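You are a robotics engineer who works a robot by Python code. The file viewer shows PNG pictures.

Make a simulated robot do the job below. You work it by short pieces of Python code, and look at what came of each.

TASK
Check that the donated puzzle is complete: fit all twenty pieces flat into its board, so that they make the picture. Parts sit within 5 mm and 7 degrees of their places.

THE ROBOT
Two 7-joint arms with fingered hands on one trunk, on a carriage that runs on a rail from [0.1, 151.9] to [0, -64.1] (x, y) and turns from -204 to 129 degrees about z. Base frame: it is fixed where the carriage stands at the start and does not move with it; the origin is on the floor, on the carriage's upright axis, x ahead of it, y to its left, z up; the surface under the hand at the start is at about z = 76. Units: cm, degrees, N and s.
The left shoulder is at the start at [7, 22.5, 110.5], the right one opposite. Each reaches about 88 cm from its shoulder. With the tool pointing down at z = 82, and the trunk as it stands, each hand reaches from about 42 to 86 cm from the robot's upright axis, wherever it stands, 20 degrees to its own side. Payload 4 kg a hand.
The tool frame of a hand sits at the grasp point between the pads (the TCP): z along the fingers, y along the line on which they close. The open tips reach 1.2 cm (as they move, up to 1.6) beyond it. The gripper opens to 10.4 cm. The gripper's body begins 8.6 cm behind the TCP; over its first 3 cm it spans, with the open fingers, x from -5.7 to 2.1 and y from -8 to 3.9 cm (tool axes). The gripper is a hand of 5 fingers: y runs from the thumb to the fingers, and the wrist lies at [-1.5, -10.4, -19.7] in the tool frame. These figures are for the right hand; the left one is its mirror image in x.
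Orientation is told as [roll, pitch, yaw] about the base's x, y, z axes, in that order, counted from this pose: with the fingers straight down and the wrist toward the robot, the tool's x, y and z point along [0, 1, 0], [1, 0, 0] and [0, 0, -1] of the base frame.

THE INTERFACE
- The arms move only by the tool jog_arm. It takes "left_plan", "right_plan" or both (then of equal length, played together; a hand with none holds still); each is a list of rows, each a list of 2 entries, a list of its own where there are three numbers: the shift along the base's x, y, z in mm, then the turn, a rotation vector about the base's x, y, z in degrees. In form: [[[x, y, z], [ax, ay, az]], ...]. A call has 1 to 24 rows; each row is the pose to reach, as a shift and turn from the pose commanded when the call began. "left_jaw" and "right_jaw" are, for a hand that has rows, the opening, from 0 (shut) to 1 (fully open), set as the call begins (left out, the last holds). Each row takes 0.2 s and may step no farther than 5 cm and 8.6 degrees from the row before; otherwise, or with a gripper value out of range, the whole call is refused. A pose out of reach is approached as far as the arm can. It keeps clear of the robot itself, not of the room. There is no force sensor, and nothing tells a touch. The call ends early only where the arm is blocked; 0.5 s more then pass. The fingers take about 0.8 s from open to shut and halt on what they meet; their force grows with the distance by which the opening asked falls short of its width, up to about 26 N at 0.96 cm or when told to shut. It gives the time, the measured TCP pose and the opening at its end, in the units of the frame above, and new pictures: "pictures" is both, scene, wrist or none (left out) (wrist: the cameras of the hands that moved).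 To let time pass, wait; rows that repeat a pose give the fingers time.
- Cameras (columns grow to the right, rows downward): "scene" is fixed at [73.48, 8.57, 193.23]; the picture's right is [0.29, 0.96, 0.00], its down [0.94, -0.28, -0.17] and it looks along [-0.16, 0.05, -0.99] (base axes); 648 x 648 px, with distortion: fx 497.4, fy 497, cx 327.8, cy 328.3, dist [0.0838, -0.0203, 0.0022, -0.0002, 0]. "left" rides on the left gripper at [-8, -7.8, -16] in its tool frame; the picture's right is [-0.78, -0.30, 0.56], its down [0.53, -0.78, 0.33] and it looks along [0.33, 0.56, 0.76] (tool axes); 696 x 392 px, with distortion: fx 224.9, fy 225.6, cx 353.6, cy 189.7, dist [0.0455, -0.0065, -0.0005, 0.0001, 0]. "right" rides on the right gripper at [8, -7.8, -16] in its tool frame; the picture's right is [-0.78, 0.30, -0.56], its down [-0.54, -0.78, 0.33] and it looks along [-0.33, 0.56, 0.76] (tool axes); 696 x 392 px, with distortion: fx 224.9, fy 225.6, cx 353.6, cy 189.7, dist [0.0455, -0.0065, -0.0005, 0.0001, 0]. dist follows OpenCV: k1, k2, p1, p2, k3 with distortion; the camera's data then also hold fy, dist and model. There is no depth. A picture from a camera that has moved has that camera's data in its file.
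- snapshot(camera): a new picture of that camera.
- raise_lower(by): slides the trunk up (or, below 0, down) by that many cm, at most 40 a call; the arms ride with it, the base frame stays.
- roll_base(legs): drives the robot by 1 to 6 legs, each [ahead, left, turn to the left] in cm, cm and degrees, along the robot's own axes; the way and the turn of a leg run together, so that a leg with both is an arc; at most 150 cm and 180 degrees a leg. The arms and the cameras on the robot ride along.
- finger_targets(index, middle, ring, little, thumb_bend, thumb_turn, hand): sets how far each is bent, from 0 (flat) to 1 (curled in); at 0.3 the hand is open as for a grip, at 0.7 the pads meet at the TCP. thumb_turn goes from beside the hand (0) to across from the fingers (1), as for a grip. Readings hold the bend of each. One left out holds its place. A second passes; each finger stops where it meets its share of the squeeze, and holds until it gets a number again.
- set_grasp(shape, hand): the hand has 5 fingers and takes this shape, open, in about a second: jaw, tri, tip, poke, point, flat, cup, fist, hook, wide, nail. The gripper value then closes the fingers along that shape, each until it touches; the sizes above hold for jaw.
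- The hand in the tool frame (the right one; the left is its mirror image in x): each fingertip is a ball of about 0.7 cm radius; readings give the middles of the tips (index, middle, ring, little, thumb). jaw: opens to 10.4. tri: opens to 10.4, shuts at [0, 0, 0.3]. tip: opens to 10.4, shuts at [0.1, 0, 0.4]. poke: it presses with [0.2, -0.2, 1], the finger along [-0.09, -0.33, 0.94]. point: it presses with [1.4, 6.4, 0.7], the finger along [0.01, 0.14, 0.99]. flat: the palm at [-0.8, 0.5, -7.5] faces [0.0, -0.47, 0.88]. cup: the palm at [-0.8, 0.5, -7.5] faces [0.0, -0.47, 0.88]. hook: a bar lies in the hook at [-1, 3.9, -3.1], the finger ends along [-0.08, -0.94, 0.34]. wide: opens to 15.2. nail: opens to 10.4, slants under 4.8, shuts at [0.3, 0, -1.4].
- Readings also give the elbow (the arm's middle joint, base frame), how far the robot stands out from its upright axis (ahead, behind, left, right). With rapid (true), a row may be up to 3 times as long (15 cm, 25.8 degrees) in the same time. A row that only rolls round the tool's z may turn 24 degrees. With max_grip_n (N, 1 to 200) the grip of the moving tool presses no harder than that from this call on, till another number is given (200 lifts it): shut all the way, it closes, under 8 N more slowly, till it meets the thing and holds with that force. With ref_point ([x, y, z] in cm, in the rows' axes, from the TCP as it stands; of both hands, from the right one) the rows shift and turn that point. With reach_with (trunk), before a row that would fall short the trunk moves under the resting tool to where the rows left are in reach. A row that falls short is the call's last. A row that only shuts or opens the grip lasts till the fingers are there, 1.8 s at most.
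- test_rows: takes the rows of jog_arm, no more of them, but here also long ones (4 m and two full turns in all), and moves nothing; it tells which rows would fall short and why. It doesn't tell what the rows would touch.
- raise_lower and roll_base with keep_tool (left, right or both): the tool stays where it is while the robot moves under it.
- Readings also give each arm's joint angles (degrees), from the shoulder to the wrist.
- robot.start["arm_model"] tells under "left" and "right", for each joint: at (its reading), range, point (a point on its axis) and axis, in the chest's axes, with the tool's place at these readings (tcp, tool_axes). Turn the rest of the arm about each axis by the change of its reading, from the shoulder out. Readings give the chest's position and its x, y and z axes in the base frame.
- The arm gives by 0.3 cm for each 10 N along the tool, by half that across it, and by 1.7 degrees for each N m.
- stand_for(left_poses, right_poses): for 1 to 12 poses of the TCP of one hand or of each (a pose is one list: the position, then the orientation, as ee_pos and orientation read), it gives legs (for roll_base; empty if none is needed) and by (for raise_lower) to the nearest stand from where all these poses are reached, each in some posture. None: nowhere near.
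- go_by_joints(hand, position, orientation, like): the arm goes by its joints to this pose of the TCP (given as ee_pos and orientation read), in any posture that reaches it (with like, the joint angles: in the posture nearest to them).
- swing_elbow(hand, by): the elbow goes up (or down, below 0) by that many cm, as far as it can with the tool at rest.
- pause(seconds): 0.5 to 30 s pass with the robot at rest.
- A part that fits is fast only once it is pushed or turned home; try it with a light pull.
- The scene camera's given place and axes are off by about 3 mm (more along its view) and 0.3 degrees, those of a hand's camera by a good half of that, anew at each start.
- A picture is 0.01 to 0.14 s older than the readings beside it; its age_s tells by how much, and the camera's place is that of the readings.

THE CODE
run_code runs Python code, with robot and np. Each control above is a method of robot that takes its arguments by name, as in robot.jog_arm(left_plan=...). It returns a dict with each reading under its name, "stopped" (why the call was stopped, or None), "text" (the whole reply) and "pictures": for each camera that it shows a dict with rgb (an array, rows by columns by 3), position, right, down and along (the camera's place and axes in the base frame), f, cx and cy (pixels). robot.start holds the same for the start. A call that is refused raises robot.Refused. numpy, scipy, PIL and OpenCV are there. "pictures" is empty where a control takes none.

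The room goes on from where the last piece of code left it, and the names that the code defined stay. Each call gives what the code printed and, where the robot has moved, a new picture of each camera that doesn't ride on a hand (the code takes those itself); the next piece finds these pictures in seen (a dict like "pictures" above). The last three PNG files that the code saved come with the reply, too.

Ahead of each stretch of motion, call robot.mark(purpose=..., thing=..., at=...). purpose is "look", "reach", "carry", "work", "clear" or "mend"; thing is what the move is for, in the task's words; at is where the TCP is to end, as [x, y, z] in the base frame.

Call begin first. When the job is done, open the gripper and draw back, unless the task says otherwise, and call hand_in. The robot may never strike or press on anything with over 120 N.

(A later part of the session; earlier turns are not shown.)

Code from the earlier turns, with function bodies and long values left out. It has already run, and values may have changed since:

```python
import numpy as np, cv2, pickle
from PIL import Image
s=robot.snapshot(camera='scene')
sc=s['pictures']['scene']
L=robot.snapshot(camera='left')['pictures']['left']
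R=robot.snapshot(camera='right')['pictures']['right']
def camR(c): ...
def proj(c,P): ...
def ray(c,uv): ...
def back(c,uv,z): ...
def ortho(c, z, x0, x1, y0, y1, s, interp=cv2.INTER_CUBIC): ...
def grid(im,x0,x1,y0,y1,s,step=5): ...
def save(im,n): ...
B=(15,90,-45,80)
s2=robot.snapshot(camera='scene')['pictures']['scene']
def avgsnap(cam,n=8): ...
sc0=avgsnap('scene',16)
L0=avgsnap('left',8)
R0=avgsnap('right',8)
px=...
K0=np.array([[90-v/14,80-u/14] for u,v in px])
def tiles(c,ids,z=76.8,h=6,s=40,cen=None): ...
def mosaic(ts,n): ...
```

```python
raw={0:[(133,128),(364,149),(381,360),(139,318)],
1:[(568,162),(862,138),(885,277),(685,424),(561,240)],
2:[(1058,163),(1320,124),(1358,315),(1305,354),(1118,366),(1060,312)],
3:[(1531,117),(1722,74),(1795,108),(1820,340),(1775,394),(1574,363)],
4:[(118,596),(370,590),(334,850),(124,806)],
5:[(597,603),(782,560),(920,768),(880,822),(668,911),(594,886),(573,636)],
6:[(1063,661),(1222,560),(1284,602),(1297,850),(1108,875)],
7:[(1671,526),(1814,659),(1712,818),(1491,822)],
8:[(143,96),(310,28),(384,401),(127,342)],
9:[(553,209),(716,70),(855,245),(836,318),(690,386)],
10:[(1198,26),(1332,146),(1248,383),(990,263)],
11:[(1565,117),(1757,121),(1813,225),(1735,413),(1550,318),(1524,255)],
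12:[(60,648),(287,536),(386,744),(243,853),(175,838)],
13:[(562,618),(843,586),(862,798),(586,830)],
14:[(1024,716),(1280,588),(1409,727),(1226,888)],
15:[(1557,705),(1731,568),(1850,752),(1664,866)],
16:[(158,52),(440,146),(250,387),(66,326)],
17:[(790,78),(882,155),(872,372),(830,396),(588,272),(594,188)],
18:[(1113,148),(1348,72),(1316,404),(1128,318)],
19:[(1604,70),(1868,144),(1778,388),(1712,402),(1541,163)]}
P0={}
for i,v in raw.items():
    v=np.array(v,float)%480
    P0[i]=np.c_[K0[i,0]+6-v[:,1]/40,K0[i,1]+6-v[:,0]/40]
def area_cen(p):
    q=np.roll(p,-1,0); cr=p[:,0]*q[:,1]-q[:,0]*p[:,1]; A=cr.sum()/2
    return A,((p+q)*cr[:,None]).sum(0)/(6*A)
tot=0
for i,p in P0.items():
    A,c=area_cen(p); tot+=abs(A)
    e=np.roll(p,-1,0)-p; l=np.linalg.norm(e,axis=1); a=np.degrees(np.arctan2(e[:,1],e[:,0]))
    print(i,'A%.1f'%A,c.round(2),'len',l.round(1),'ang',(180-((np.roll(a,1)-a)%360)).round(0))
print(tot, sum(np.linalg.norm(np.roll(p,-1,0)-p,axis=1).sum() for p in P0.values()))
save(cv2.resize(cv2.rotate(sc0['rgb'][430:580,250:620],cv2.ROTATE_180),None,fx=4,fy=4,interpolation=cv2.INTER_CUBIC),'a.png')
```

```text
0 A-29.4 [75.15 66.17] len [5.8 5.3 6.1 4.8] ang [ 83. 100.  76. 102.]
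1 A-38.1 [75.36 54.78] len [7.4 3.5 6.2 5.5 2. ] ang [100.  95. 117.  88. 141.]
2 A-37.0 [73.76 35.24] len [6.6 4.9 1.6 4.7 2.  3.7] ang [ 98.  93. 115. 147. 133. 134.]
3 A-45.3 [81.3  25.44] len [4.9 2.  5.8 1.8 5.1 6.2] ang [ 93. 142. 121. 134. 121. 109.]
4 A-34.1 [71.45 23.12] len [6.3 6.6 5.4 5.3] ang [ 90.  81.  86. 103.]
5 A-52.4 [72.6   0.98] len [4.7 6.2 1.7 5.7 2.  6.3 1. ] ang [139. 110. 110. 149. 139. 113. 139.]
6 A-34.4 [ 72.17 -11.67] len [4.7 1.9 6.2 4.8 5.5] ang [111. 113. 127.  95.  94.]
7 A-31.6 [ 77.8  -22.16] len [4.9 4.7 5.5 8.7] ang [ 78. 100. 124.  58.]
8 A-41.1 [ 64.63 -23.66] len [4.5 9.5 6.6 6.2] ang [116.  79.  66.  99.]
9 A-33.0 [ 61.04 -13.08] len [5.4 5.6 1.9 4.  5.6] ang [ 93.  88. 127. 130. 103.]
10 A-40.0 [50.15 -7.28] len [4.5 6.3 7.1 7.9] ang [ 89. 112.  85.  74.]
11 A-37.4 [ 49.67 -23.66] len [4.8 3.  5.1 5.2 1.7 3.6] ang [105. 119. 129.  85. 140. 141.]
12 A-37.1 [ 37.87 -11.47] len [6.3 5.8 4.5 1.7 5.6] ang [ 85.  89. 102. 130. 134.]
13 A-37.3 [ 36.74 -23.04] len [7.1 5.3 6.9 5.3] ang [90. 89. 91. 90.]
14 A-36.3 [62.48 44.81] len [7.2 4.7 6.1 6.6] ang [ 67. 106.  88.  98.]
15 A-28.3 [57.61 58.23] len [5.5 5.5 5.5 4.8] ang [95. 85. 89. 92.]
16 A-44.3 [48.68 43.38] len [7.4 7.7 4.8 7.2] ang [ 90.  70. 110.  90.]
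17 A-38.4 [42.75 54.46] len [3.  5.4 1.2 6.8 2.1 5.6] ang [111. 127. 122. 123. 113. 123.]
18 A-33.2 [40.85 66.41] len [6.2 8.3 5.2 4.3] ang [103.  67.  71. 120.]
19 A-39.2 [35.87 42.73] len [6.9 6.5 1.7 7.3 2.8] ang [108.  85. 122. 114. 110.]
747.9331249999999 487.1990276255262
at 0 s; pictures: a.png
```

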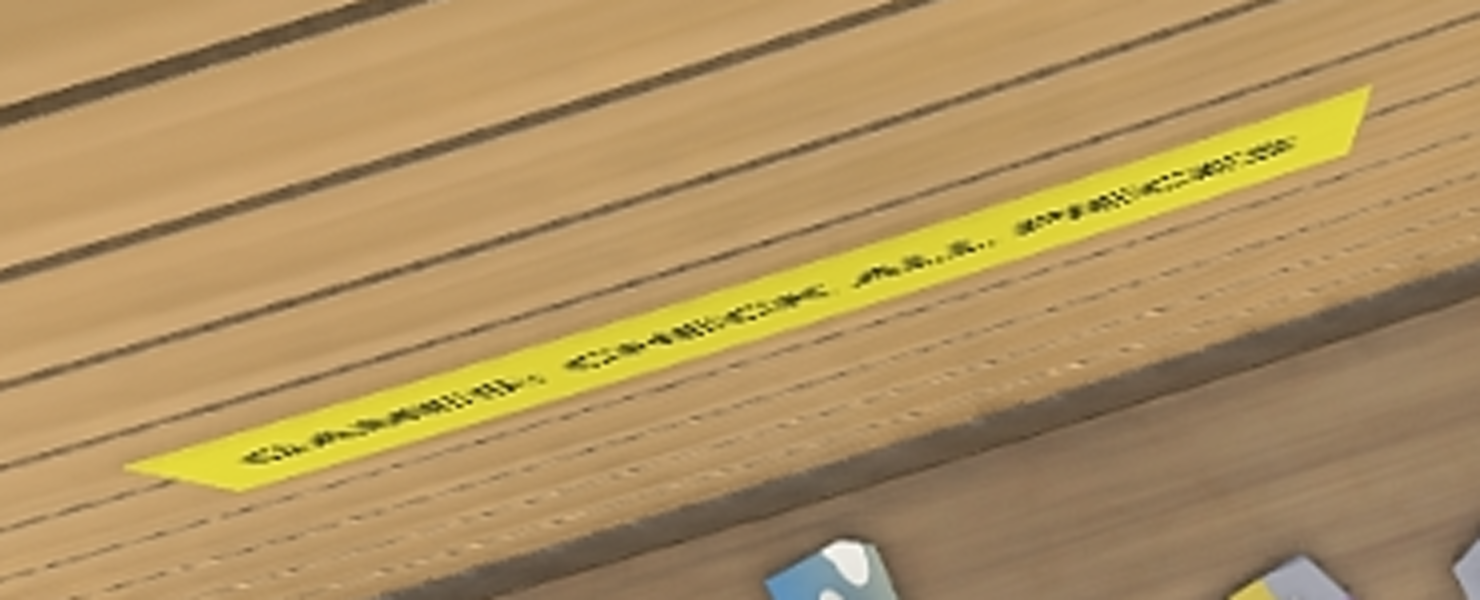

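```python
from scipy.optimize import least_squares
pairs=[((10,1),(18,0)),((18,2),(3,4)),((3,0),(16,2)),((16,0),(13,2)),((19,0),(10,2)),((19,1),(2,0)),((19,2),(11,4)),((19,3),(14,0)),
((2,1),(18,3)),((2,2),(3,3)),((2,3),(0,3)),((2,4),(6,1)),((2,5),(11,5)),((0,0),(3,2)),((0,1),(1,3)),((0,2),(6,2)),((1,0),(16,1)),((1,1),(9,3)),((1,2),(5,1)),((1,4),(3,1)),
((9,4),(13,1)),((9,1),(15,2)),((9,2),(5,2)),((14,1),(11,3)),((14,2),(4,1)),((11,0),(6,0)),((11,1),(17,0)),((11,2),(7,1)),((4,2),(7,0)),((7,2),(17,5)),((17,1),(6,4)),((17,2),(5,6)),((17,3),(8,2)),
((6,3),(5,0)),((5,3),(15,1)),((5,4),(12,3)),((5,5),(8,3)),((15,0),(12,4)),((8,0),(12,2))]
border={'T':[(10,0),(18,1),(3,5),(16,3),(13,3)],'B':[(4,3),(7,3),(17,4),(8,1),(12,1)],'L':[(10,3),(19,4),(14,3),(4,0)],'R':[(13,0),(9,0),(15,3),(12,0)]}
def rot2(a): c,s=np.cos(a),np.sin(a); return np.array([[c,-s],[s,c]])
C0={i:area_cen(P0[i])[1] for i in P0}; Q0={i:P0[i]-C0[i] for i in P0}
rows=[[10,18,3,16,13],[19,2,0,1,9],[14,11,6,5,15],[4,7,17,8,12]]
def edge(p,j): return p[j],p[(j+1)%len(p)]
# initial angles by propagation
th={}
a,b=edge(Q0[10],0); th[10]=-np.pi/2-np.arctan2(*(b-a)[::-1])
while len(th)<20:
    for (i,j),(k,l) in pairs+[p[::-1] for p in pairs]:
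        if i in th and k not in th:
            a,b=edge(Q0[i],j); c,d=edge(Q0[k],l)
            if np.linalg.norm(b-a)<4: continue
            th[k]=th[i]+np.arctan2(*(b-a)[::-1])-np.arctan2(*(c-d)[::-1])
x0=np.zeros((20,3))
for r,row in enumerate(rows):
    for c,i in enumerate(row): x0[i]=[9-6*r,12.8-6.4*c,th[i]]
def res(x):
    g=x[60]; X=x[:60].reshape(20,3); W={i:Q0[i]@rot2(X[i,2]).T+X[i,:2] for i in Q0}; r=[]
    for (i,j),(k,l) in pairs:
        a,b=edge(W[i],j); d,c=edge(W[k],l); t=(b-a)+(d-c); t/=np.linalg.norm(t); n=np.array([-t[1],t[0]])
        r+=[(c-a)@n-g,(d-b)@n-g,.3*((c-a)+(d-b))@t]
    for s,(ax,v) in {'T':(0,12),'B':(0,-12),'L':(1,16),'R':(1,-16)}.items():
        for i,j in border[s]:
            for p in edge(W[i],j): r.append(p[ax]-np.sign(v)*(x[61+ax]-g/2))
    return np.array(r)
sol=least_squares(res,np.r_[x0.ravel(),.1,12,16]); X=sol.x[:60].reshape(20,3); X[:,2]=(X[:,2]+np.pi)%(2*np.pi)-np.pi
print(sol.x[60:],np.std(sol.fun),np.abs(sol.fun).max())
for i in range(20): print(i,C0[i].round(1),X[i,:2].round(2),np.degrees(X[i,2]).round(1))
s=45; xs=13-(np.arange(26*s)+.5)/s; ys=17-(np.arange(34*s)+.5)/s; G=np.stack(np.meshgrid(xs,ys,indexing='ij'),-1)
im=np.zeros(G.shape[:2]+(3,),np.uint8)
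for i in range(20):
    Wp=Q0[i]@rot2(X[i,2]).T+X[i,:2]
    m=np.zeros(G.shape[:2],np.uint8); cv2.fillPoly(m,[np.round(np.c_[(17-Wp[:,1])*s,(13-Wp[:,0])*s]).astype(np.int32)],1); m=m>0
    w=(G-X[i,:2])@rot2(X[i,2])+C0[i]; uv=proj(sc0,np.dstack([w,np.full(G.shape[:2],76.8)])).astype(np.float32)
    im[m]=cv2.remap(sc0['rgb'],uv[...,0],uv[...,1],cv2.INTER_CUBIC)[m]
    cv2.putText(im,str(i),(int((17-X[i,1])*s)+30,int((13-X[i,0])*s)),0,1,(0,0,0),2)
save(im,'a.png')
```

```text
[ 0.21458614 12.2498005  16.35788805] 0.0581150874709135 0.1596425179770999
0 [75.2 66.2] [3.1  0.19] 2.2
1 [75.4 54.8] [ 3.47 -6.05] -24.9
2 [73.8 35.2] [3.28 6.18] 91.6
3 [81.3 25.4] [8.94 0.31] -99.8
4 [71.5 23.1] [-9.16 13.41] 89.2
5 [72.6  1. ] [-3.23 -7.02] 68.9
6 [ 72.2 -11.7] [-2.06  0.49] 77.5
7 [ 77.8 -22.2] [-9.95  6.82] 120.8
8 [ 64.6 -23.7] [-9.7  -5.63] -101.5
9 [ 61.  -13.1] [  2.18 -13.23] -130.1
10 [50.1 -7.3] [ 8.39 13.48] 41.5
11 [ 49.7 -23.7] [-3.98  6.65] -69.2
12 [ 37.9 -11.5] [ -9.09 -13.17] -116.2
13 [ 36.7 -23. ] [  8.61 -13.6 ] -96.6
14 [62.5 44.8] [-3.23 13.23] -49.5
15 [57.6 58.2] [ -3.28 -13.43] 147.0
16 [48.7 43.4] [ 9.08 -7.37] -71.2
17 [42.8 54.5] [-8.06  0.72] 92.2
18 [40.9 66.4] [9.77 7.37] 95.7
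19 [35.9 42.7] [ 2.19 12.03] 31.5
at 0 s; pictures: a.png
```

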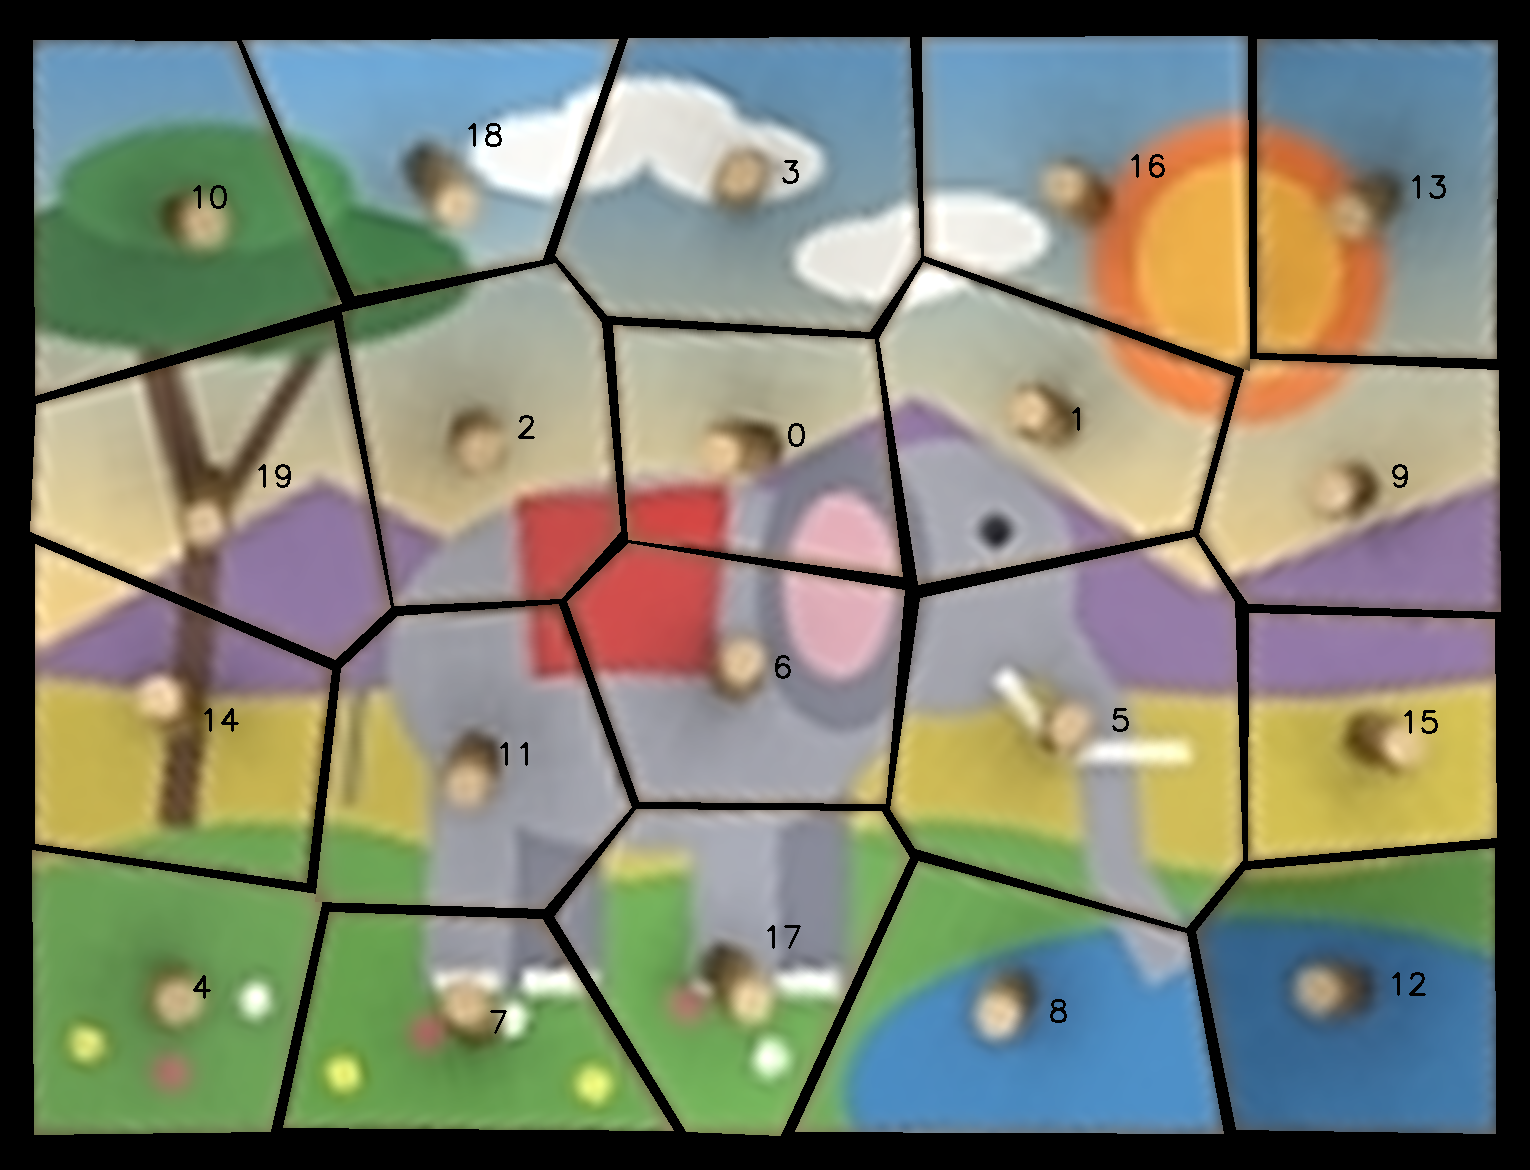

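```python
from scipy.spatial.transform import Rotation as Rot
AM=robot.start['arm_model']
RD=np.array([[0,1,0],[1,0,0],[0,0,-1]],float).T  # columns: tool axes at zero orientation
def Rori(o): return Rot.from_euler('xyz',o,degrees=True).as_matrix()@RD
def oriR(R): return Rot.from_matrix(R@RD.T).as_euler('xyz',degrees=True)
def Rz(a): return Rot.from_euler('z',a,degrees=True).as_matrix()
def rod(a,t):
    K=np.array([[0,-a[2],a[1]],[a[2],0,-a[0]],[-a[1],a[0],0]]); return np.eye(3)+np.sin(t)*K+(1-np.cos(t))*K@K
for h in AM:
    m=AM[h]; m['A']=np.array(m['axis']); m['A']/=np.linalg.norm(m['A'],axis=1)[:,None]; m['P']=np.array(m['point']); m['lo'],m['hi']=np.array(m['range']).T
def fk(h,q):
    m=AM[h]; R=np.eye(3); t=np.zeros(3); ax=[];pt=[]
    for k in range(7):
        ax.append(R@m['A'][k]); pt.append(R@m['P'][k]+t)
        r=rod(m['A'][k],np.radians(q[k]-m['at'][k])); t=t+R@(m['P'][k]-r@m['P'][k]); R=R@r
    return R@np.array(m['tcp'])+t,R@np.array(m['tool_axes']).T,np.array(ax),np.array(pt)
def ik(h,p,R,q,stand=(0,0,110.56),it=40):
    # stand: y, heading, chest z
    m=AM[h]; Rb=Rz(stand[1]); p=Rb.T@(np.array(p)-[0,stand[0],stand[2]]); R=Rb.T@R; q=np.array(q,float)
    mid=(m['lo']+m['hi'])/2; half=(m['hi']-m['lo'])/2
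    for k in range(it):
        pp,RR,ax,pt=fk(h,q); e=np.r_[(p-pp)/20,Rot.from_matrix(R@RR.T).as_rotvec()]
        J=np.vstack([np.cross(ax,pp-pt).T/20,ax.T]); Ji=J.T@np.linalg.inv(J@J.T+1e-3*np.eye(6))
        u=(q-mid)/half; g=-u**5*.3
        d=Ji@e+(np.eye(7)-Ji@J)@g*(k<it-3); d*=min(1,.3/np.abs(d).max())
        q=np.clip(q+np.degrees(d),m['lo'],m['hi'])
        if k>4 and np.abs(d).max()<2e-3: break
    pp,RR,ax,pt=fk(h,q)
    err=np.linalg.norm(p-pp)+20*np.linalg.norm(Rot.from_matrix(R@RR.T).as_rotvec())
    return q,err,pt@Rb.T+[0,stand[0],stand[2]]
def yawrange(h,xy,stand,z=78.5):
    q0,e,_=ik(h,[*xy,z],RD,AM[h]['at'],stand,80); out=[]
    for sg in(-1,1):
        q=q0; last=None
        for y in range(0,181,10):
            q,e,pt=ik(h,[*xy,z],Rz(sg*y)@RD,q,stand)
            if e>.3 or q[3]<12: break
            last=sg*y
        out.append(last)
    return out,q0.round(0)
import time;t=time.time()
for st in[(0,0,110.56),(10,15,115),(10,25,120)]:
    print('right',st)
    for xy in[(77.8,-22),(72.6,1),(81,25),(37,-23),(38,5),(56,5),(38,31),(56,31)]: print(xy,*yawrange('right',xy,st))
print(time.time()-t)
```

```text
right (0, 0, 110.56)
(77.8, -22) [-60, 10] [  83.   25. -101.   50. -108.   43. -143.]
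(72.6, 1) [-40, 30] [  84.    4. -105.   54. -120.   54. -114.]
(81, 25) [None, None] [  77.  -16. -106.   22. -121.   53. -115.]
(37, -23) [None, None] [  43.   73.  -74.  144. -158.   76. -101.]
(38, 5) [-180, 100] [  96.    1. -119.  122. -131.   85.  -49.]
(56, 5) [-110, 60] [  89.    9. -110.   94. -132.   71.  -82.]
(38, 31) [None, None] [  79.  -23. -105.   71. -131.   91.  -71.]
(56, 31) [None, None] [  78.  -23. -103.   35. -128.   71.  -97.]
right (10, 15, 115)
(77.8, -22) [-90, 10] [  75.   57.  -96.   61. -108.   35. -148.]
(72.6, 1) [-90, 30] [  78.   42. -100.   80. -134.   53. -107.]
(81, 25) [None, None] [  76.   -5. -107.   19. -111.   47. -123.]
(37, -23) [0, 120] [  93.  121. -136.  140. -164.   43. -114.]
(38, 5) [-180, 0] [  79.   38. -123.  140. -157.   96.  -51.]
(56, 5) [-180, 60] [  75.   47. -102.  114. -148.   74.  -83.]
(38, 31) [-180, 110] [  87.   -9. -117.  100. -127.   88.  -46.]
(56, 31) [-60, 70] [  84.    1. -112.   77. -130.   73.  -74.]
right (10, 25, 120)
(77.8, -22) [-100, 10] [  62.   69.  -92.   64. -111.   28. -143.]
(72.6, 1) [-110, 40] [  67.   56.  -94.   84. -142.   51. -102.]
(81, 25) [None, None] [  72.    2. -103.   13. -113.   43. -125.]
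(37, -23) [0, 110] [ 102.  144. -145.  134. -164.   36. -130.]
(38, 5) [None, None] [  71.   46. -130.  139. -164.   96.  -44.]
(56, 5) [-180, 60] [  60.   59.  -96.  116. -158.   73.  -79.]
(38, 31) [-180, 110] [  82.   -0. -122.  103. -132.   89.  -39.]
(56, 31) [-90, 70] [  80.   13. -114.   83. -136.   74.  -66.]
3.772005796432495
at 0 s; pictures: none, as the robot has not moved
```

```python
import os; print(os.cpu_count())
def fkb(h,q):
    m=AM[h]; n=len(q); R=np.tile(np.eye(3),(n,1,1)); t=np.zeros((n,3)); ax=[];pt=[]
    for k in range(7):
        a=m['A'][k]; ax.append(R@a); pt.append(R@m['P'][k]+t)
        K=np.array([[0,-a[2],a[1]],[a[2],0,-a[0]],[-a[1],a[0],0]]); d=np.radians(q[:,k]-m['at'][k])[:,None,None]
        r=np.eye(3)+np.sin(d)*K+(1-np.cos(d))*(K@K)
        t=t+np.einsum('nij,nj->ni',R,m['P'][k]-r@m['P'][k]); R=R@r
    return R@np.array(m['tcp'])+t,R@np.array(m['tool_axes']).T,np.stack(ax,1),np.stack(pt,1)
def ikb(h,p,R,q,it=14):
    m=AM[h]; mid=(m['lo']+m['hi'])/2; half=(m['hi']-m['lo'])/2; q=q.copy()
    for k in range(it+1):
        pp,RR,ax,pt=fkb(h,q); E=R@RR.transpose(0,2,1)
        w=.5*np.stack([E[:,2,1]-E[:,1,2],E[:,0,2]-E[:,2,0],E[:,1,0]-E[:,0,1]],1)
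        e=np.c_[(p-pp)/20,w]
        if k==it: break
        J=np.concatenate([np.cross(ax,pp[:,None]-pt)/20,ax],2).transpose(0,2,1)
        g=-((q-mid)/half)**5*.3*(k<it-3)
        lam=np.linalg.solve(J@J.transpose(0,2,1)+1e-3*np.eye(6),(e-np.einsum('nij,nj->ni',J,g))[...,None])[...,0]
        d=g+np.einsum('nij,ni->nj',J,lam); d*=np.minimum(1,.35/np.abs(d).max(1))[:,None]
        q=np.clip(q+np.degrees(d),m['lo'],m['hi'])
    err=np.linalg.norm(e,axis=1)*20
    mg=np.minimum(q-m['lo'],m['hi']-q); mg[:,3]=np.minimum(q[:,3]-18,144-q[:,3])
    mg=mg.min(1); mg[err>.3]=-20
    return q,mg,pt
BC=np.array([47.7,18.1])
TG={i:X[i,:2]+BC for i in range(20)}
YW=np.arange(-150,151,10)
def margins(h,stands,pts,z=79):
    S=np.repeat(np.array(stands,float),len(pts),0); Pp=np.tile(np.c_[pts,np.full(len(pts),z)],(len(stands),1))
    Rb=Rot.from_euler('z',S[:,1:2],degrees=True).as_matrix()
    p=np.einsum('nji,nj->ni',Rb,Pp-np.c_[0*S[:,0],S[:,0],S[:,2]])
    out=np.zeros((len(S),len(YW))); q0=np.tile([80,30,-90,90,-125,70,-100] if h=='right' else [80,30,-90,90,55,-70,80],(len(S),1)).astype(float)
    q0,_,_=ikb(h,p,Rb.transpose(0,2,1)@RD,q0,25)
    for rng in(range(15,31),range(15,-1,-1)):
        q=q0
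        for k in rng:
            q,mg,_=ikb(h,p,Rb.transpose(0,2,1)@Rz(YW[k])@RD,q,8); out[:,k]=mg
    return out.reshape(len(stands),len(pts),-1)
pts=np.array([C0[i] for i in range(20)]+[TG[i] for i in range(20)])
def piece_scores(M):
    sc=np.zeros(M.shape[:1]+(20,)); yw=sc.copy()
    for i in range(20):
        k=int(round(np.degrees(X[i,2])/10)); a=np.arange(max(0,-k),min(31,31-k))
        v=np.minimum(M[:,i,a],M[:,20+i,a+k]); sc[:,i]=v.max(1); yw[:,i]=YW[a[v.argmax(1)]]
    return sc,yw
stands=[(y,hd,z) for y in(-10,0,10,20,30,40,50) for hd in(-45,-30,-15,0,15,30,45) for z in(110,120)]
t=time.time(); MM={h:margins(h,stands,pts) for h in('left','right')}; print(time.time()-t)
SC={h:piece_scores(MM[h]) for h in MM}
best=np.maximum(SC['left'][0],SC['right'][0])
for k in np.argsort(-(best>5).sum(1))[:6]: print(stands[k],best[k].round(0))
for h,ids in(('right',[5,6,7,8,9,10,11,12,13]),('left',[0,1,2,3,4,14,15,16,17,18,19])):
    v=SC[h][0][:,ids]
    print(h,ids)
    for k in np.argsort(-np.minimum(v,12).sum(1))[:6]: print(stands[k],v[k].round(0),SC[h][1][k,ids])
```

```text
2
13.294446229934692
(10, -30, 120) [ 15.  20.  17.  48.   6.  12.  10. -20.  28.  41.  36.  24.  27.  31.
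  39.   7.  34.   8.  22.  14.]
(30, -15, 110) [ 33.  45.  19.  22.   8.  21.  18. -20.  19.  13.  27.  11.  18.  14.
  38.  13.  19.  20.  38.  21.]
(20, 0, 110) [ 21.  36.  12. -20.  22.  19.  27.  15.  23.  15.  23.  15.  10.  20.
  40.   8.  26.  18.  32.  29.]
(40, 30, 120) [  7.  13.  11.  18.  11.  20.  20. -20.  10.  26.  26.  20.  14.  17.
  20.  15.  20.  14.  20.  18.]
(40, 30, 110) [ 14.  15.  20.   8.   9.  20.  13. -20.  14.  16.  18.  15.   9.  24.
  14.  14.  16.  12.  16.  12.]
(20, -15, 120) [ 26.  38.  17.  22.   8.  11.  12. -20.  18.  14.  30. -20.  18.  15.
  43.  12.  33.  18.  37.  17.]
right [5, 6, 7, 8, 9, 10, 11, 12, 13]
(20, 15, 120) [20. 20. 22. 24. 18. 17. 23. 14. 21.] [ -10. -100.  -40.  -50.    0.  -60.  -80.   40.   40.]
(10, 30, 120) [17. 22. 22. 23. 17. 15. 25. 11. 14.] [  0. -90. -30. -50.  30. -50. -80.  70.  40.]
(20, 0, 110) [19. 27. 15. 23. 15. 23. 15. 10. 20.] [-20. -20. -40. -50.  10.  10. -80.  30.  30.]
(20, 30, 120) [15. 19. 13. 27. 15. 21. 27. 10. 15.] [  0. -10. -30. -50.  20. -80. -80.  30.  30.]
(0, 30, 120) [24. 24. 27. 22. 18. 15. 23. 10. 11.] [ 10. -80. -30. -50.  30. -40.  50.  80.  60.]
(30, 30, 120) [16. 12. 10. 24. 18. 23. 26. 12. 15.] [ -10. -120.  -40.  -50.  -10.   20.  -80.   20.   40.]
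left [0, 1, 2, 3, 4, 14, 15, 16, 17, 18, 19]
(50, -45, 120) [40. 54. 26. 23.  9. 48. 21. 15. 24. 15. 22.] [ -30.  -50. -100.  -20. -100. -100. -150.  -50. -130.  -80. -150.]
(20, -15, 120) [26. 38. 17. 22.  8. 43. 12. 33. 18. 37. 17.] [   0.    0.  -70.    0.  -70.  -80. -140.  -60. -150. -120.  -80.]
(50, -45, 110) [39. 54. 29. 36. 10. 40. 20.  9. 18. 17. 12.] [ -40.  -60. -110.  -20. -100. -100. -150.  -70. -150. -150. -150.]
(40, -30, 110) [37. 52. 25. 32.  7. 39. 19. 14. 21. 27. 15.] [ -70.  -60. -100.  -20.  -90. -100. -150.  -70. -130. -150. -150.]
(30, -30, 120) [30. 41. 24. 36.  5. 40. 17. 28. 18. 36. 14.] [ -20.  -50.  -90.  -10.  -90. -100. -150.  -80. -110. -150. -110.]
(40, -45, 120) [33. 42. 26. 42.  7. 31. 17. 21. 11. 15. 11.] [ -60.  -40. -100.  -10. -100.  -80. -150.  -80. -120. -120. -120.]
at 0 s; pictures: none, as the robot has not moved
```

```python
stands=[(y,hd,z) for y in(10,14,18,22,26) for hd in(-15,-10,-5,0,5,10,15) for z in(106,110.5,115)]
t=time.time(); MM={h:margins(h,stands,pts) for h in('left','right')}; print(time.time()-t)
SC={h:piece_scores(MM[h]) for h in MM}
best=np.maximum(SC['left'][0],SC['right'][0])
for k in np.argsort(-best.min(1))[:10]: print(stands[k],best[k].round(0).astype(int).tolist())
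for st in[(18,0,110.5),(18,-5,110.5)]:
  k=stands.index(st); print(st)
  for h in MM:
    print(h)
    for i in range(20):
        kk=int(round(np.degrees(X[i,2])/10)); a=np.arange(max(0,-kk),min(31,31-kk)); v=np.minimum(MM[h][k,i,a],MM[h][k,20+i,a+kk])
        print(i,kk*10,YW[a[v>5]].tolist())
```

```text
14.44695258140564
(14, 0, 106) [15, 33, 14, 10, 12, 22, 30, 25, 22, 14, 22, 7, 8, 9, 39, 11, 31, 11, 28, 29]
(18, -5, 106) [26, 34, 16, 20, 11, 22, 29, 7, 21, 13, 24, 7, 8, 13, 37, 13, 27, 12, 29, 25]
(14, -5, 106) [20, 29, 17, 24, 3, 24, 32, 13, 21, 13, 29, 2, 12, 11, 35, 13, 29, 10, 30, 28]
(18, 0, 106) [22, 37, 14, 2, 20, 18, 27, 21, 23, 14, 20, 12, 6, 12, 38, 8, 27, 15, 29, 28]
(26, 5, 106) [25, 26, 14, 7, 20, 13, 16, 10, 21, 12, 21, 19, 10, 15, 44, 1, 30, 25, 29, 30]
(14, -5, 110.5) [16, 31, 14, 20, 1, 26, 35, 7, 21, 14, 29, 2, 13, 14, 38, 10, 31, 11, 31, 30]
(10, 0, 106) [-2, 29, 14, 14, 4, 25, 34, 26, 21, 13, 29, 1, 14, 5, 37, 13, 32, 10, 26, 31]
(18, -5, 110.5) [22, 35, 16, 16, 9, 24, 31, -2, 22, 14, 22, 6, 11, 16, 40, 10, 29, 13, 34, 27]
(26, 5, 110.5) [22, 24, 11, -3, 22, 15, 18, 13, 22, 14, 24, 20, 14, 21, 46, 3, 28, 26, 32, 32]
(22, -5, 106) [29, 38, 16, 14, 16, 21, 26, -7, 21, 14, 24, 13, 9, 14, 38, 10, 25, 15, 33, 25]
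(18, 0, 110.5)
left
0 0 [0, 10, 20, 30, 40, 50, 60]
1 -20 [-30, -20, -10, 0, 10, 20, 30, 40, 50, 60, 70]
2 90 [-60, -50, -40, -30, -20, -10]
3 -100 []
4 90 []
5 70 []
6 80 []
7 120 []
8 -100 []
9 -130 []
10 40 [-110, -100, -90, -80, -70, -60, -50, -40, -30, -20]
11 -70 []
12 -120 []
13 -100 []
14 -50 [-100, -90, -80, -70, -60, -50, -40, -30, -20, -10, 0, 10, 20, 30, 40, 50, 60, 70, 80, 120]
15 150 [-130, -120, -110, -100]
16 -70 [-70, -60, -50, -40, -30, -20, -10, 0, 10, 20, 30, 40, 50, 60, 100]
17 90 [-150, -140, -130, -120, -110, -100, -90, -80, -70, -60, -50, -40]
18 100 [-150, -140, -130, -120, -110, -100, -90, -80, -70, -60, -50, -40, -30, -20, -10, 0, 10]
19 30 [-150, -140, -130, -120, -110, -100, -90, -80, -70, -60, -50]
right
0 0 []
1 -20 []
2 90 []
3 -100 []
4 90 [-30, -20, -10]
5 70 [-80, -70, -60, -50, -40, -30, -20, -10]
6 80 [-90, -80, -70, -60, -50, -40, -30, -20, -10]
7 120 [-50, -40, -30]
8 -100 [-50, -40, -30, -20, -10, 0]
9 -130 [-20, -10, 0, 10, 20]
10 40 [-80, -70, -60, -50, -40, -30, -20, -10, 0, 10, 20]
11 -70 [-80, -70, -60, -50, -40, -30, -20, -10, 0, 10]
12 -120 [20, 30]
13 -100 [-50, -40, -30, -20, -10, 0, 10, 20]
14 -50 []
15 150 []
16 -70 [20, 30, 40, 50, 60, 70]
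17 90 []
18 100 []
19 30 [30, 40]
(18, -5, 110.5)
left
0 0 [-10, 0, 10, 20, 30, 40, 50, 60, 70]
1 -20 [-40, -30, -20, -10, 0, 10, 20, 30, 40, 50, 60, 70, 80]
2 90 [-70, -60, -50, -40, -30, -20, -10]
3 -100 [-20, -10, 0, 10, 20]
4 90 []
5 70 [-30, -20, -10]
6 80 []
7 120 []
8 -100 []
9 -130 []
10 40 [-120, -110, -100, -90, -80, -70, -60, -50, -40, -30, -20, -10, 0]
11 -70 []
12 -120 [-30]
13 -100 []
14 -50 [-100, -90, -80, -70, -60, -50, -40, -30, -20, -10, 0, 10, 20, 30, 40, 50, 60, 70, 80]
15 150 [-130, -120, -110, -100, -90, -80]
16 -70 [-80, -70, -60, -50, -40, -30, -20, -10, 0, 10, 20, 30, 40, 50]
17 90 [-150, -140, -130, -120, -110, -100, -90, -80, -70, -60, -50, -40]
18 100 [-150, -140, -130, -120, -110, -100, -90, -80, -70, -60, -50, -40, -30, -20, -10, 0]
19 30 [-150, -140, -130, -120, -110, -100, -90, -80, -70, -60, -50]
right
0 0 []
1 -20 []
2 90 []
3 -100 []
4 90 [-10]
5 70 [-60, -50, -40, -30, -20, -10]
6 80 [-80, -70, -60, -50, -40, -30, -20, -10]
7 120 []
8 -100 [-50, -40, -30, -20, -10, 0]
9 -130 [-20, -10, 0, 10, 20]
10 40 [-60, -50, -40, -30, -20, -10, 0, 10, 20]
11 -70 [-80, 10]
12 -120 [10, 20, 30]
13 -100 [-50, -40, -30, -20, -10, 0, 10]
14 -50 []
15 150 []
16 -70 [50, 60]
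17 90 []
18 100 []
19 30 []
at 0 s; pictures: none, as the robot has not moved
```

```python
stands=[(y,hd,z) for y in(15,16,17,18) for hd in(-3,-2,-1,0) for z in(104,106,108)]
MM={h:margins(h,stands,pts) for h in('left','right')}
SC={h:piece_scores(MM[h]) for h in MM}
best=np.maximum(SC['left'][0],SC['right'][0])
for k in np.argsort(-best.min(1))[:8]: print(stands[k],best[k].round(0).astype(int).tolist())
save(cv2.resize(R0['rgb'][190:392,0:260],None,fx=6,fy=6,interpolation=cv2.INTER_CUBIC),'a.png')
save(cv2.resize(L0['rgb'][90:392,440:696],None,fx=5,fy=5,interpolation=cv2.INTER_CUBIC),'b.png')
```

```text
(18, -3, 108) [21, 36, 16, 12, 14, 21, 28, 12, 22, 14, 23, 9, 8, 14, 38, 11, 27, 12, 30, 27]
(18, -2, 108) [21, 36, 13, 9, 16, 20, 28, 15, 23, 14, 22, 11, 8, 13, 37, 10, 28, 13, 29, 28]
(17, -3, 108) [21, 34, 15, 14, 12, 21, 29, 14, 22, 14, 23, 8, 8, 12, 37, 11, 28, 12, 29, 28]
(18, -3, 106) [22, 35, 17, 15, 14, 20, 27, 14, 22, 14, 22, 9, 7, 13, 36, 11, 27, 13, 28, 26]
(15, -1, 106) [17, 34, 14, 12, 12, 22, 30, 23, 22, 14, 22, 7, 7, 11, 38, 11, 30, 12, 30, 28]
(17, -2, 108) [21, 35, 13, 11, 14, 21, 30, 16, 23, 14, 22, 9, 7, 12, 37, 11, 29, 12, 29, 28]
(15, -1, 104) [18, 33, 14, 14, 13, 21, 30, 21, 22, 14, 22, 7, 7, 7, 37, 10, 29, 14, 28, 27]
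(15, -1, 108) [17, 34, 13, 10, 12, 23, 31, 21, 23, 15, 22, 7, 7, 12, 39, 11, 31, 11, 31, 29]
at 0 s; pictures: a.png, b.png
```

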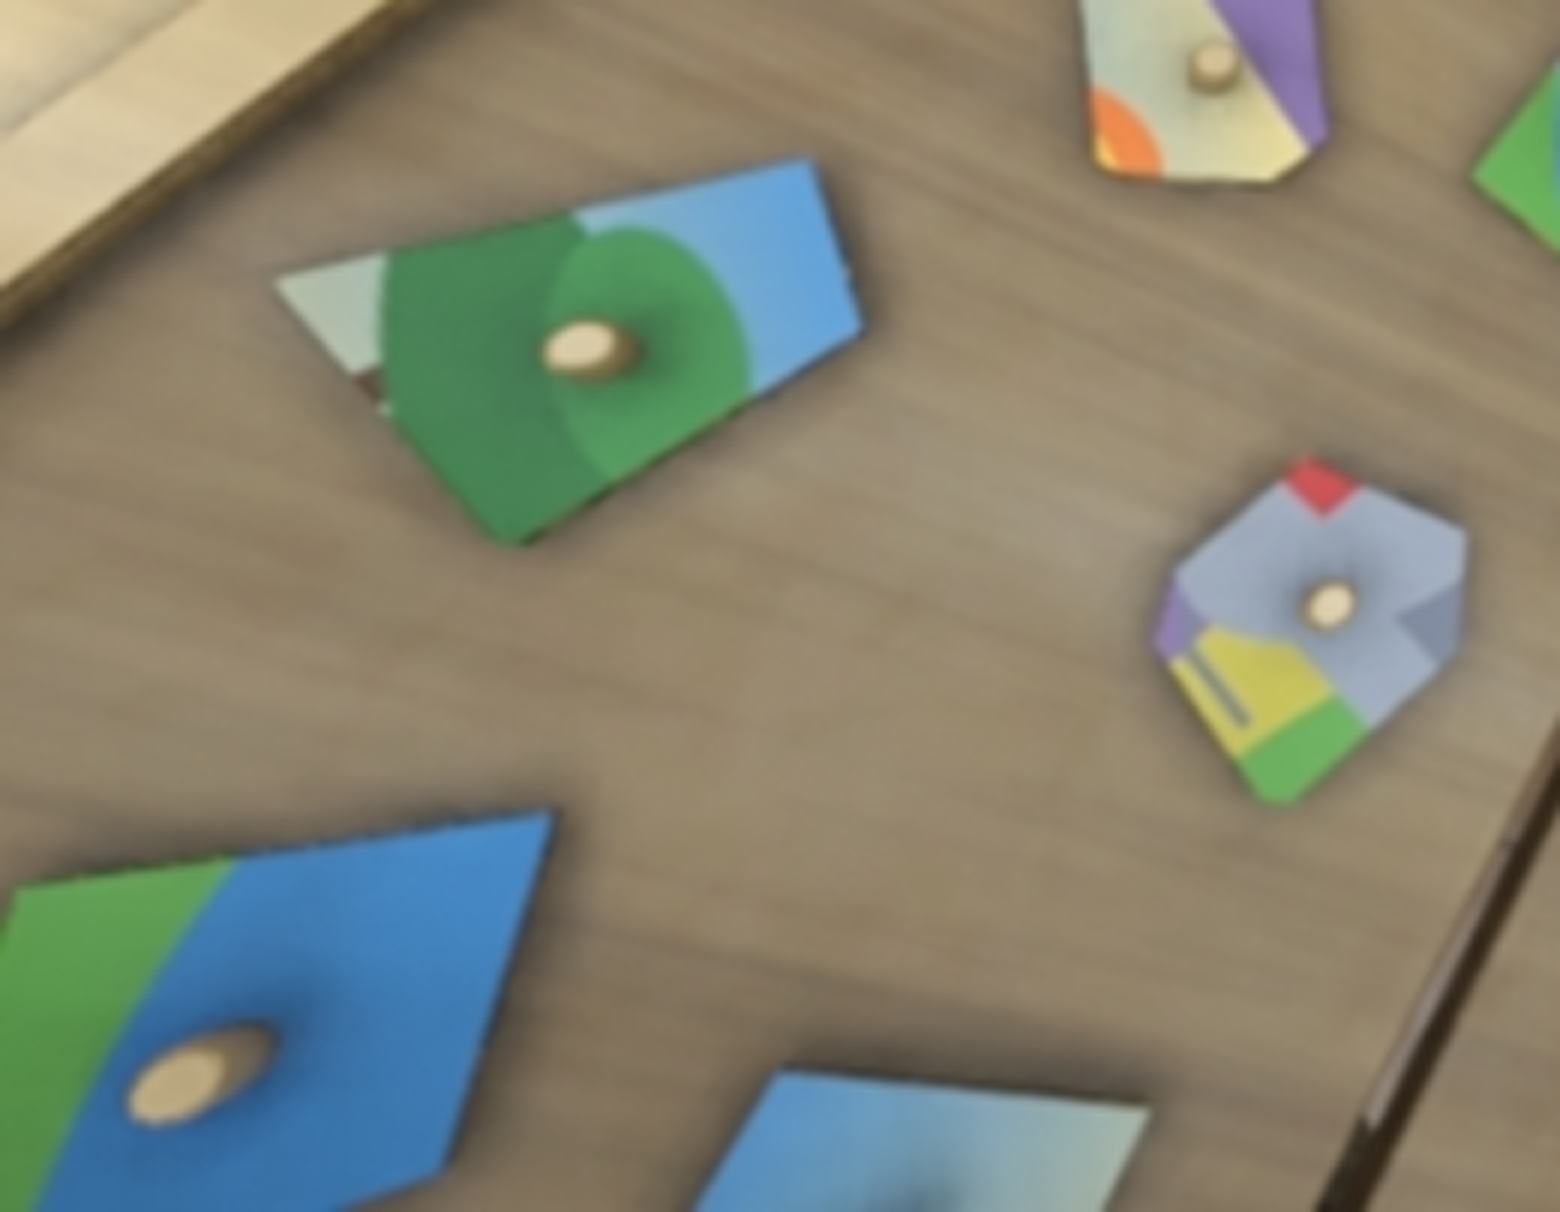

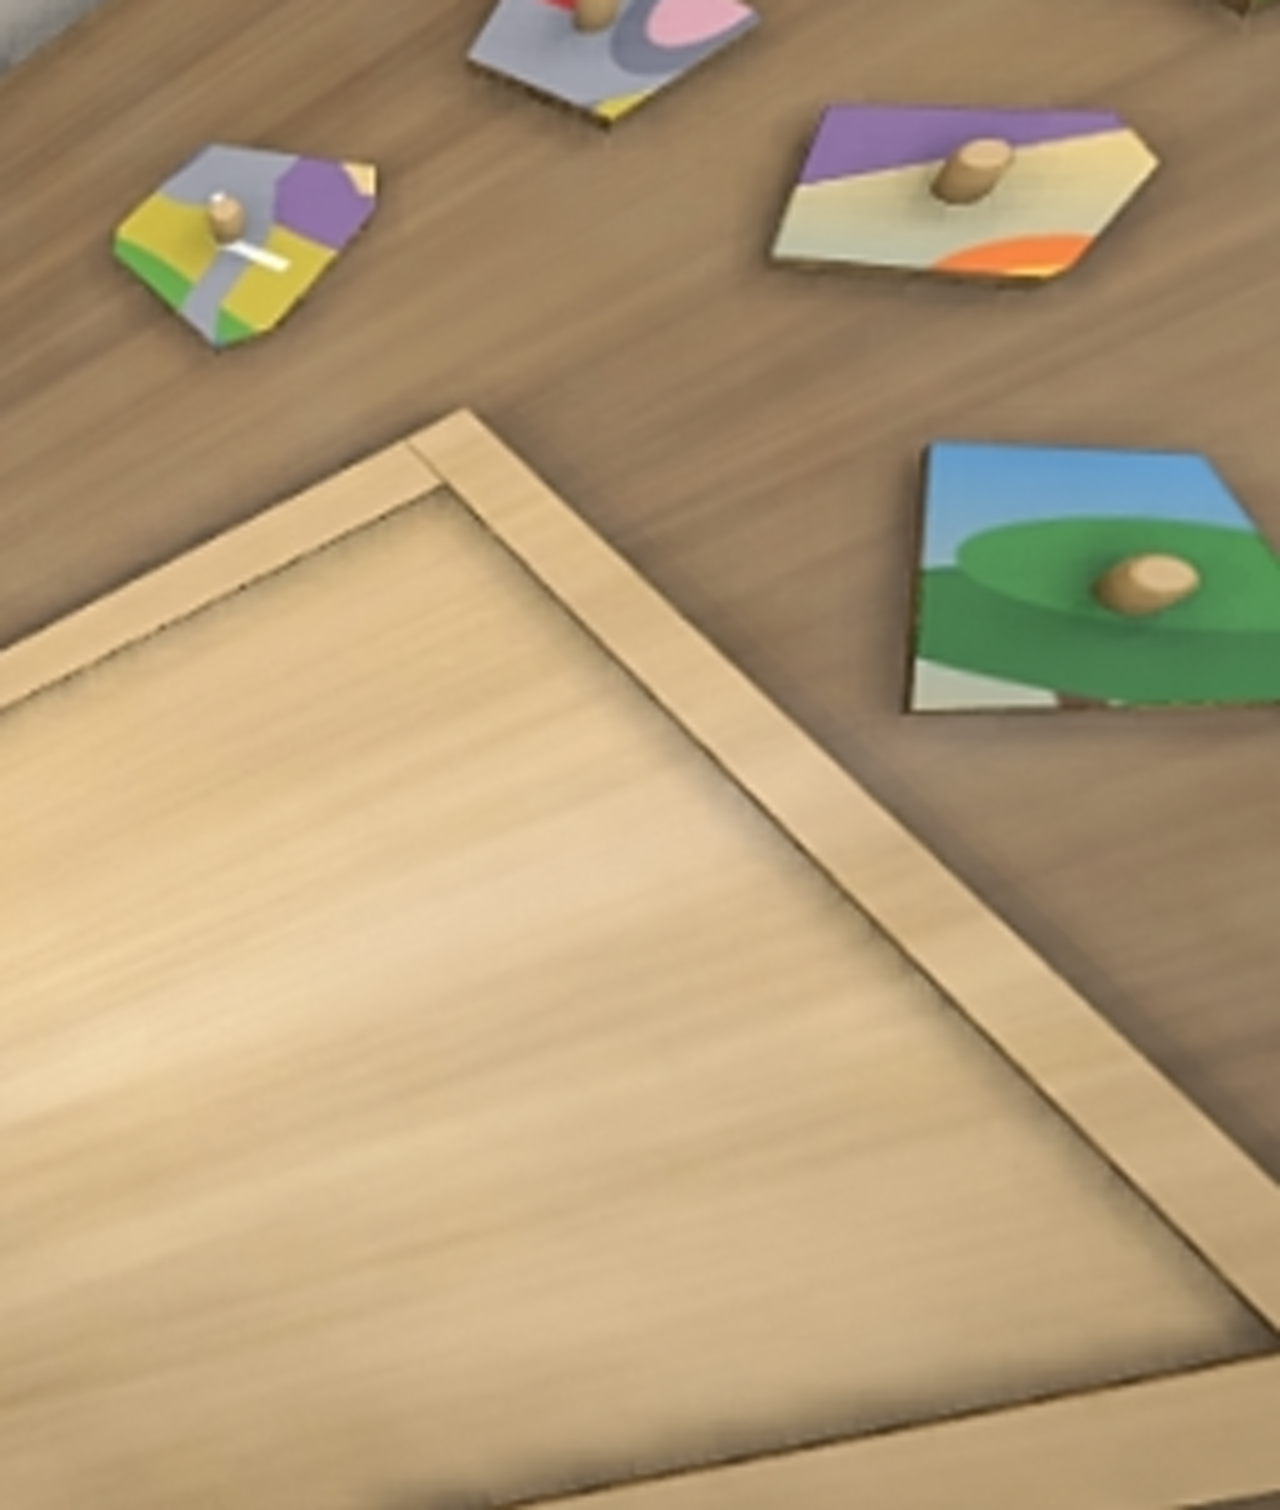

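```python
views=[]
def pose_of(r,h): return np.array(r[h+'_ee_pos'],float),Rori(r[h+'_orientation'])
def addview(cam,c,r,tag,placed=None):
    c=dict(c); c['cam']=cam; c['tag']=tag
    if cam!='scene': c['tp'],c['tR']=pose_of(r,cam)
    c['reading']={k:v for k,v in r.items() if k not in('pictures','text','arm_model')}
    views.append(c); return c
addview('scene',sc0,robot.start,'start');addview('left',L0,robot.start,'start');addview('right',R0,robot.start,'start')
robot.mark(purpose='reach',thing='puzzle board and pieces',at=[55,-13,106.6])
r=robot.roll_base(legs=[[0,17,-3]]); print(r['text'])
for cam in('scene','left','right'): addview(cam,avgsnap(cam,8),r,'rolled')
save(grid(ortho(views[-2],76.8,*B,12),*B,12),'a.png'); save(grid(ortho(views[-1],76.8,*B,12),*B,12),'b.png')
```

```text
time_s: 2.1
left_ee_pos: [55.43, 33.99, 107.75]
left_orientation: [0.0, 0.0, -3.2]
left_gripper_width: 10.39
left_shape: jaw
left_bend: [0.3, 0.3, 0.3, 0.3, 0.3, 0.97]
left_fingertips: [[-0.67, 5.76, 0.28], [1.18, 5.94, 0.42], [2.83, 5.98, -0.02], [4.4, 5.71, -1.88], [-0.05, -5.82, 0.23]]
left_joint angles: [74.3, 36.6, -36.1, 111.1, 54.9, -115.2, 46.5]
left_elbow: [36.74, 56.95, 104.33]
right_ee_pos: [54.58, -13.36, 106.62]
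right_orientation: [0.0, 0.0, -3.0]
right_gripper_width: 10.36
right_shape: jaw
right_bend: [0.3, 0.3, 0.3, 0.3, 0.3, 0.97]
right_fingertips: [[0.56, 5.74, 0.29], [-1.03, 5.83, 0.4], [-2.81, 5.82, -0.03], [-4.24, 5.74, -1.86], [0.02, -5.91, 0.2]]
right_joint angles: [80.8, 53.3, -48.9, 107.4, -114.2, 98.4, -137.5]
right_elbow: [25.73, -33.44, 108.35]
trunk travel left (down, up): [-60.0, 34.0]
robot x, y, heading: [0.03, 17.23, -3.3]
stands out: [63.9, 22.8, 157.4, 103.6]
chest position: [0.01, 16.85, 110.42]
chest axes: [[0.9985, -0.055, 0.0], [0.055, 0.9985, 0.0007], [0.0, -0.0007, 1.0]]
at 2 s; pictures: scene, a.png, b.png
```

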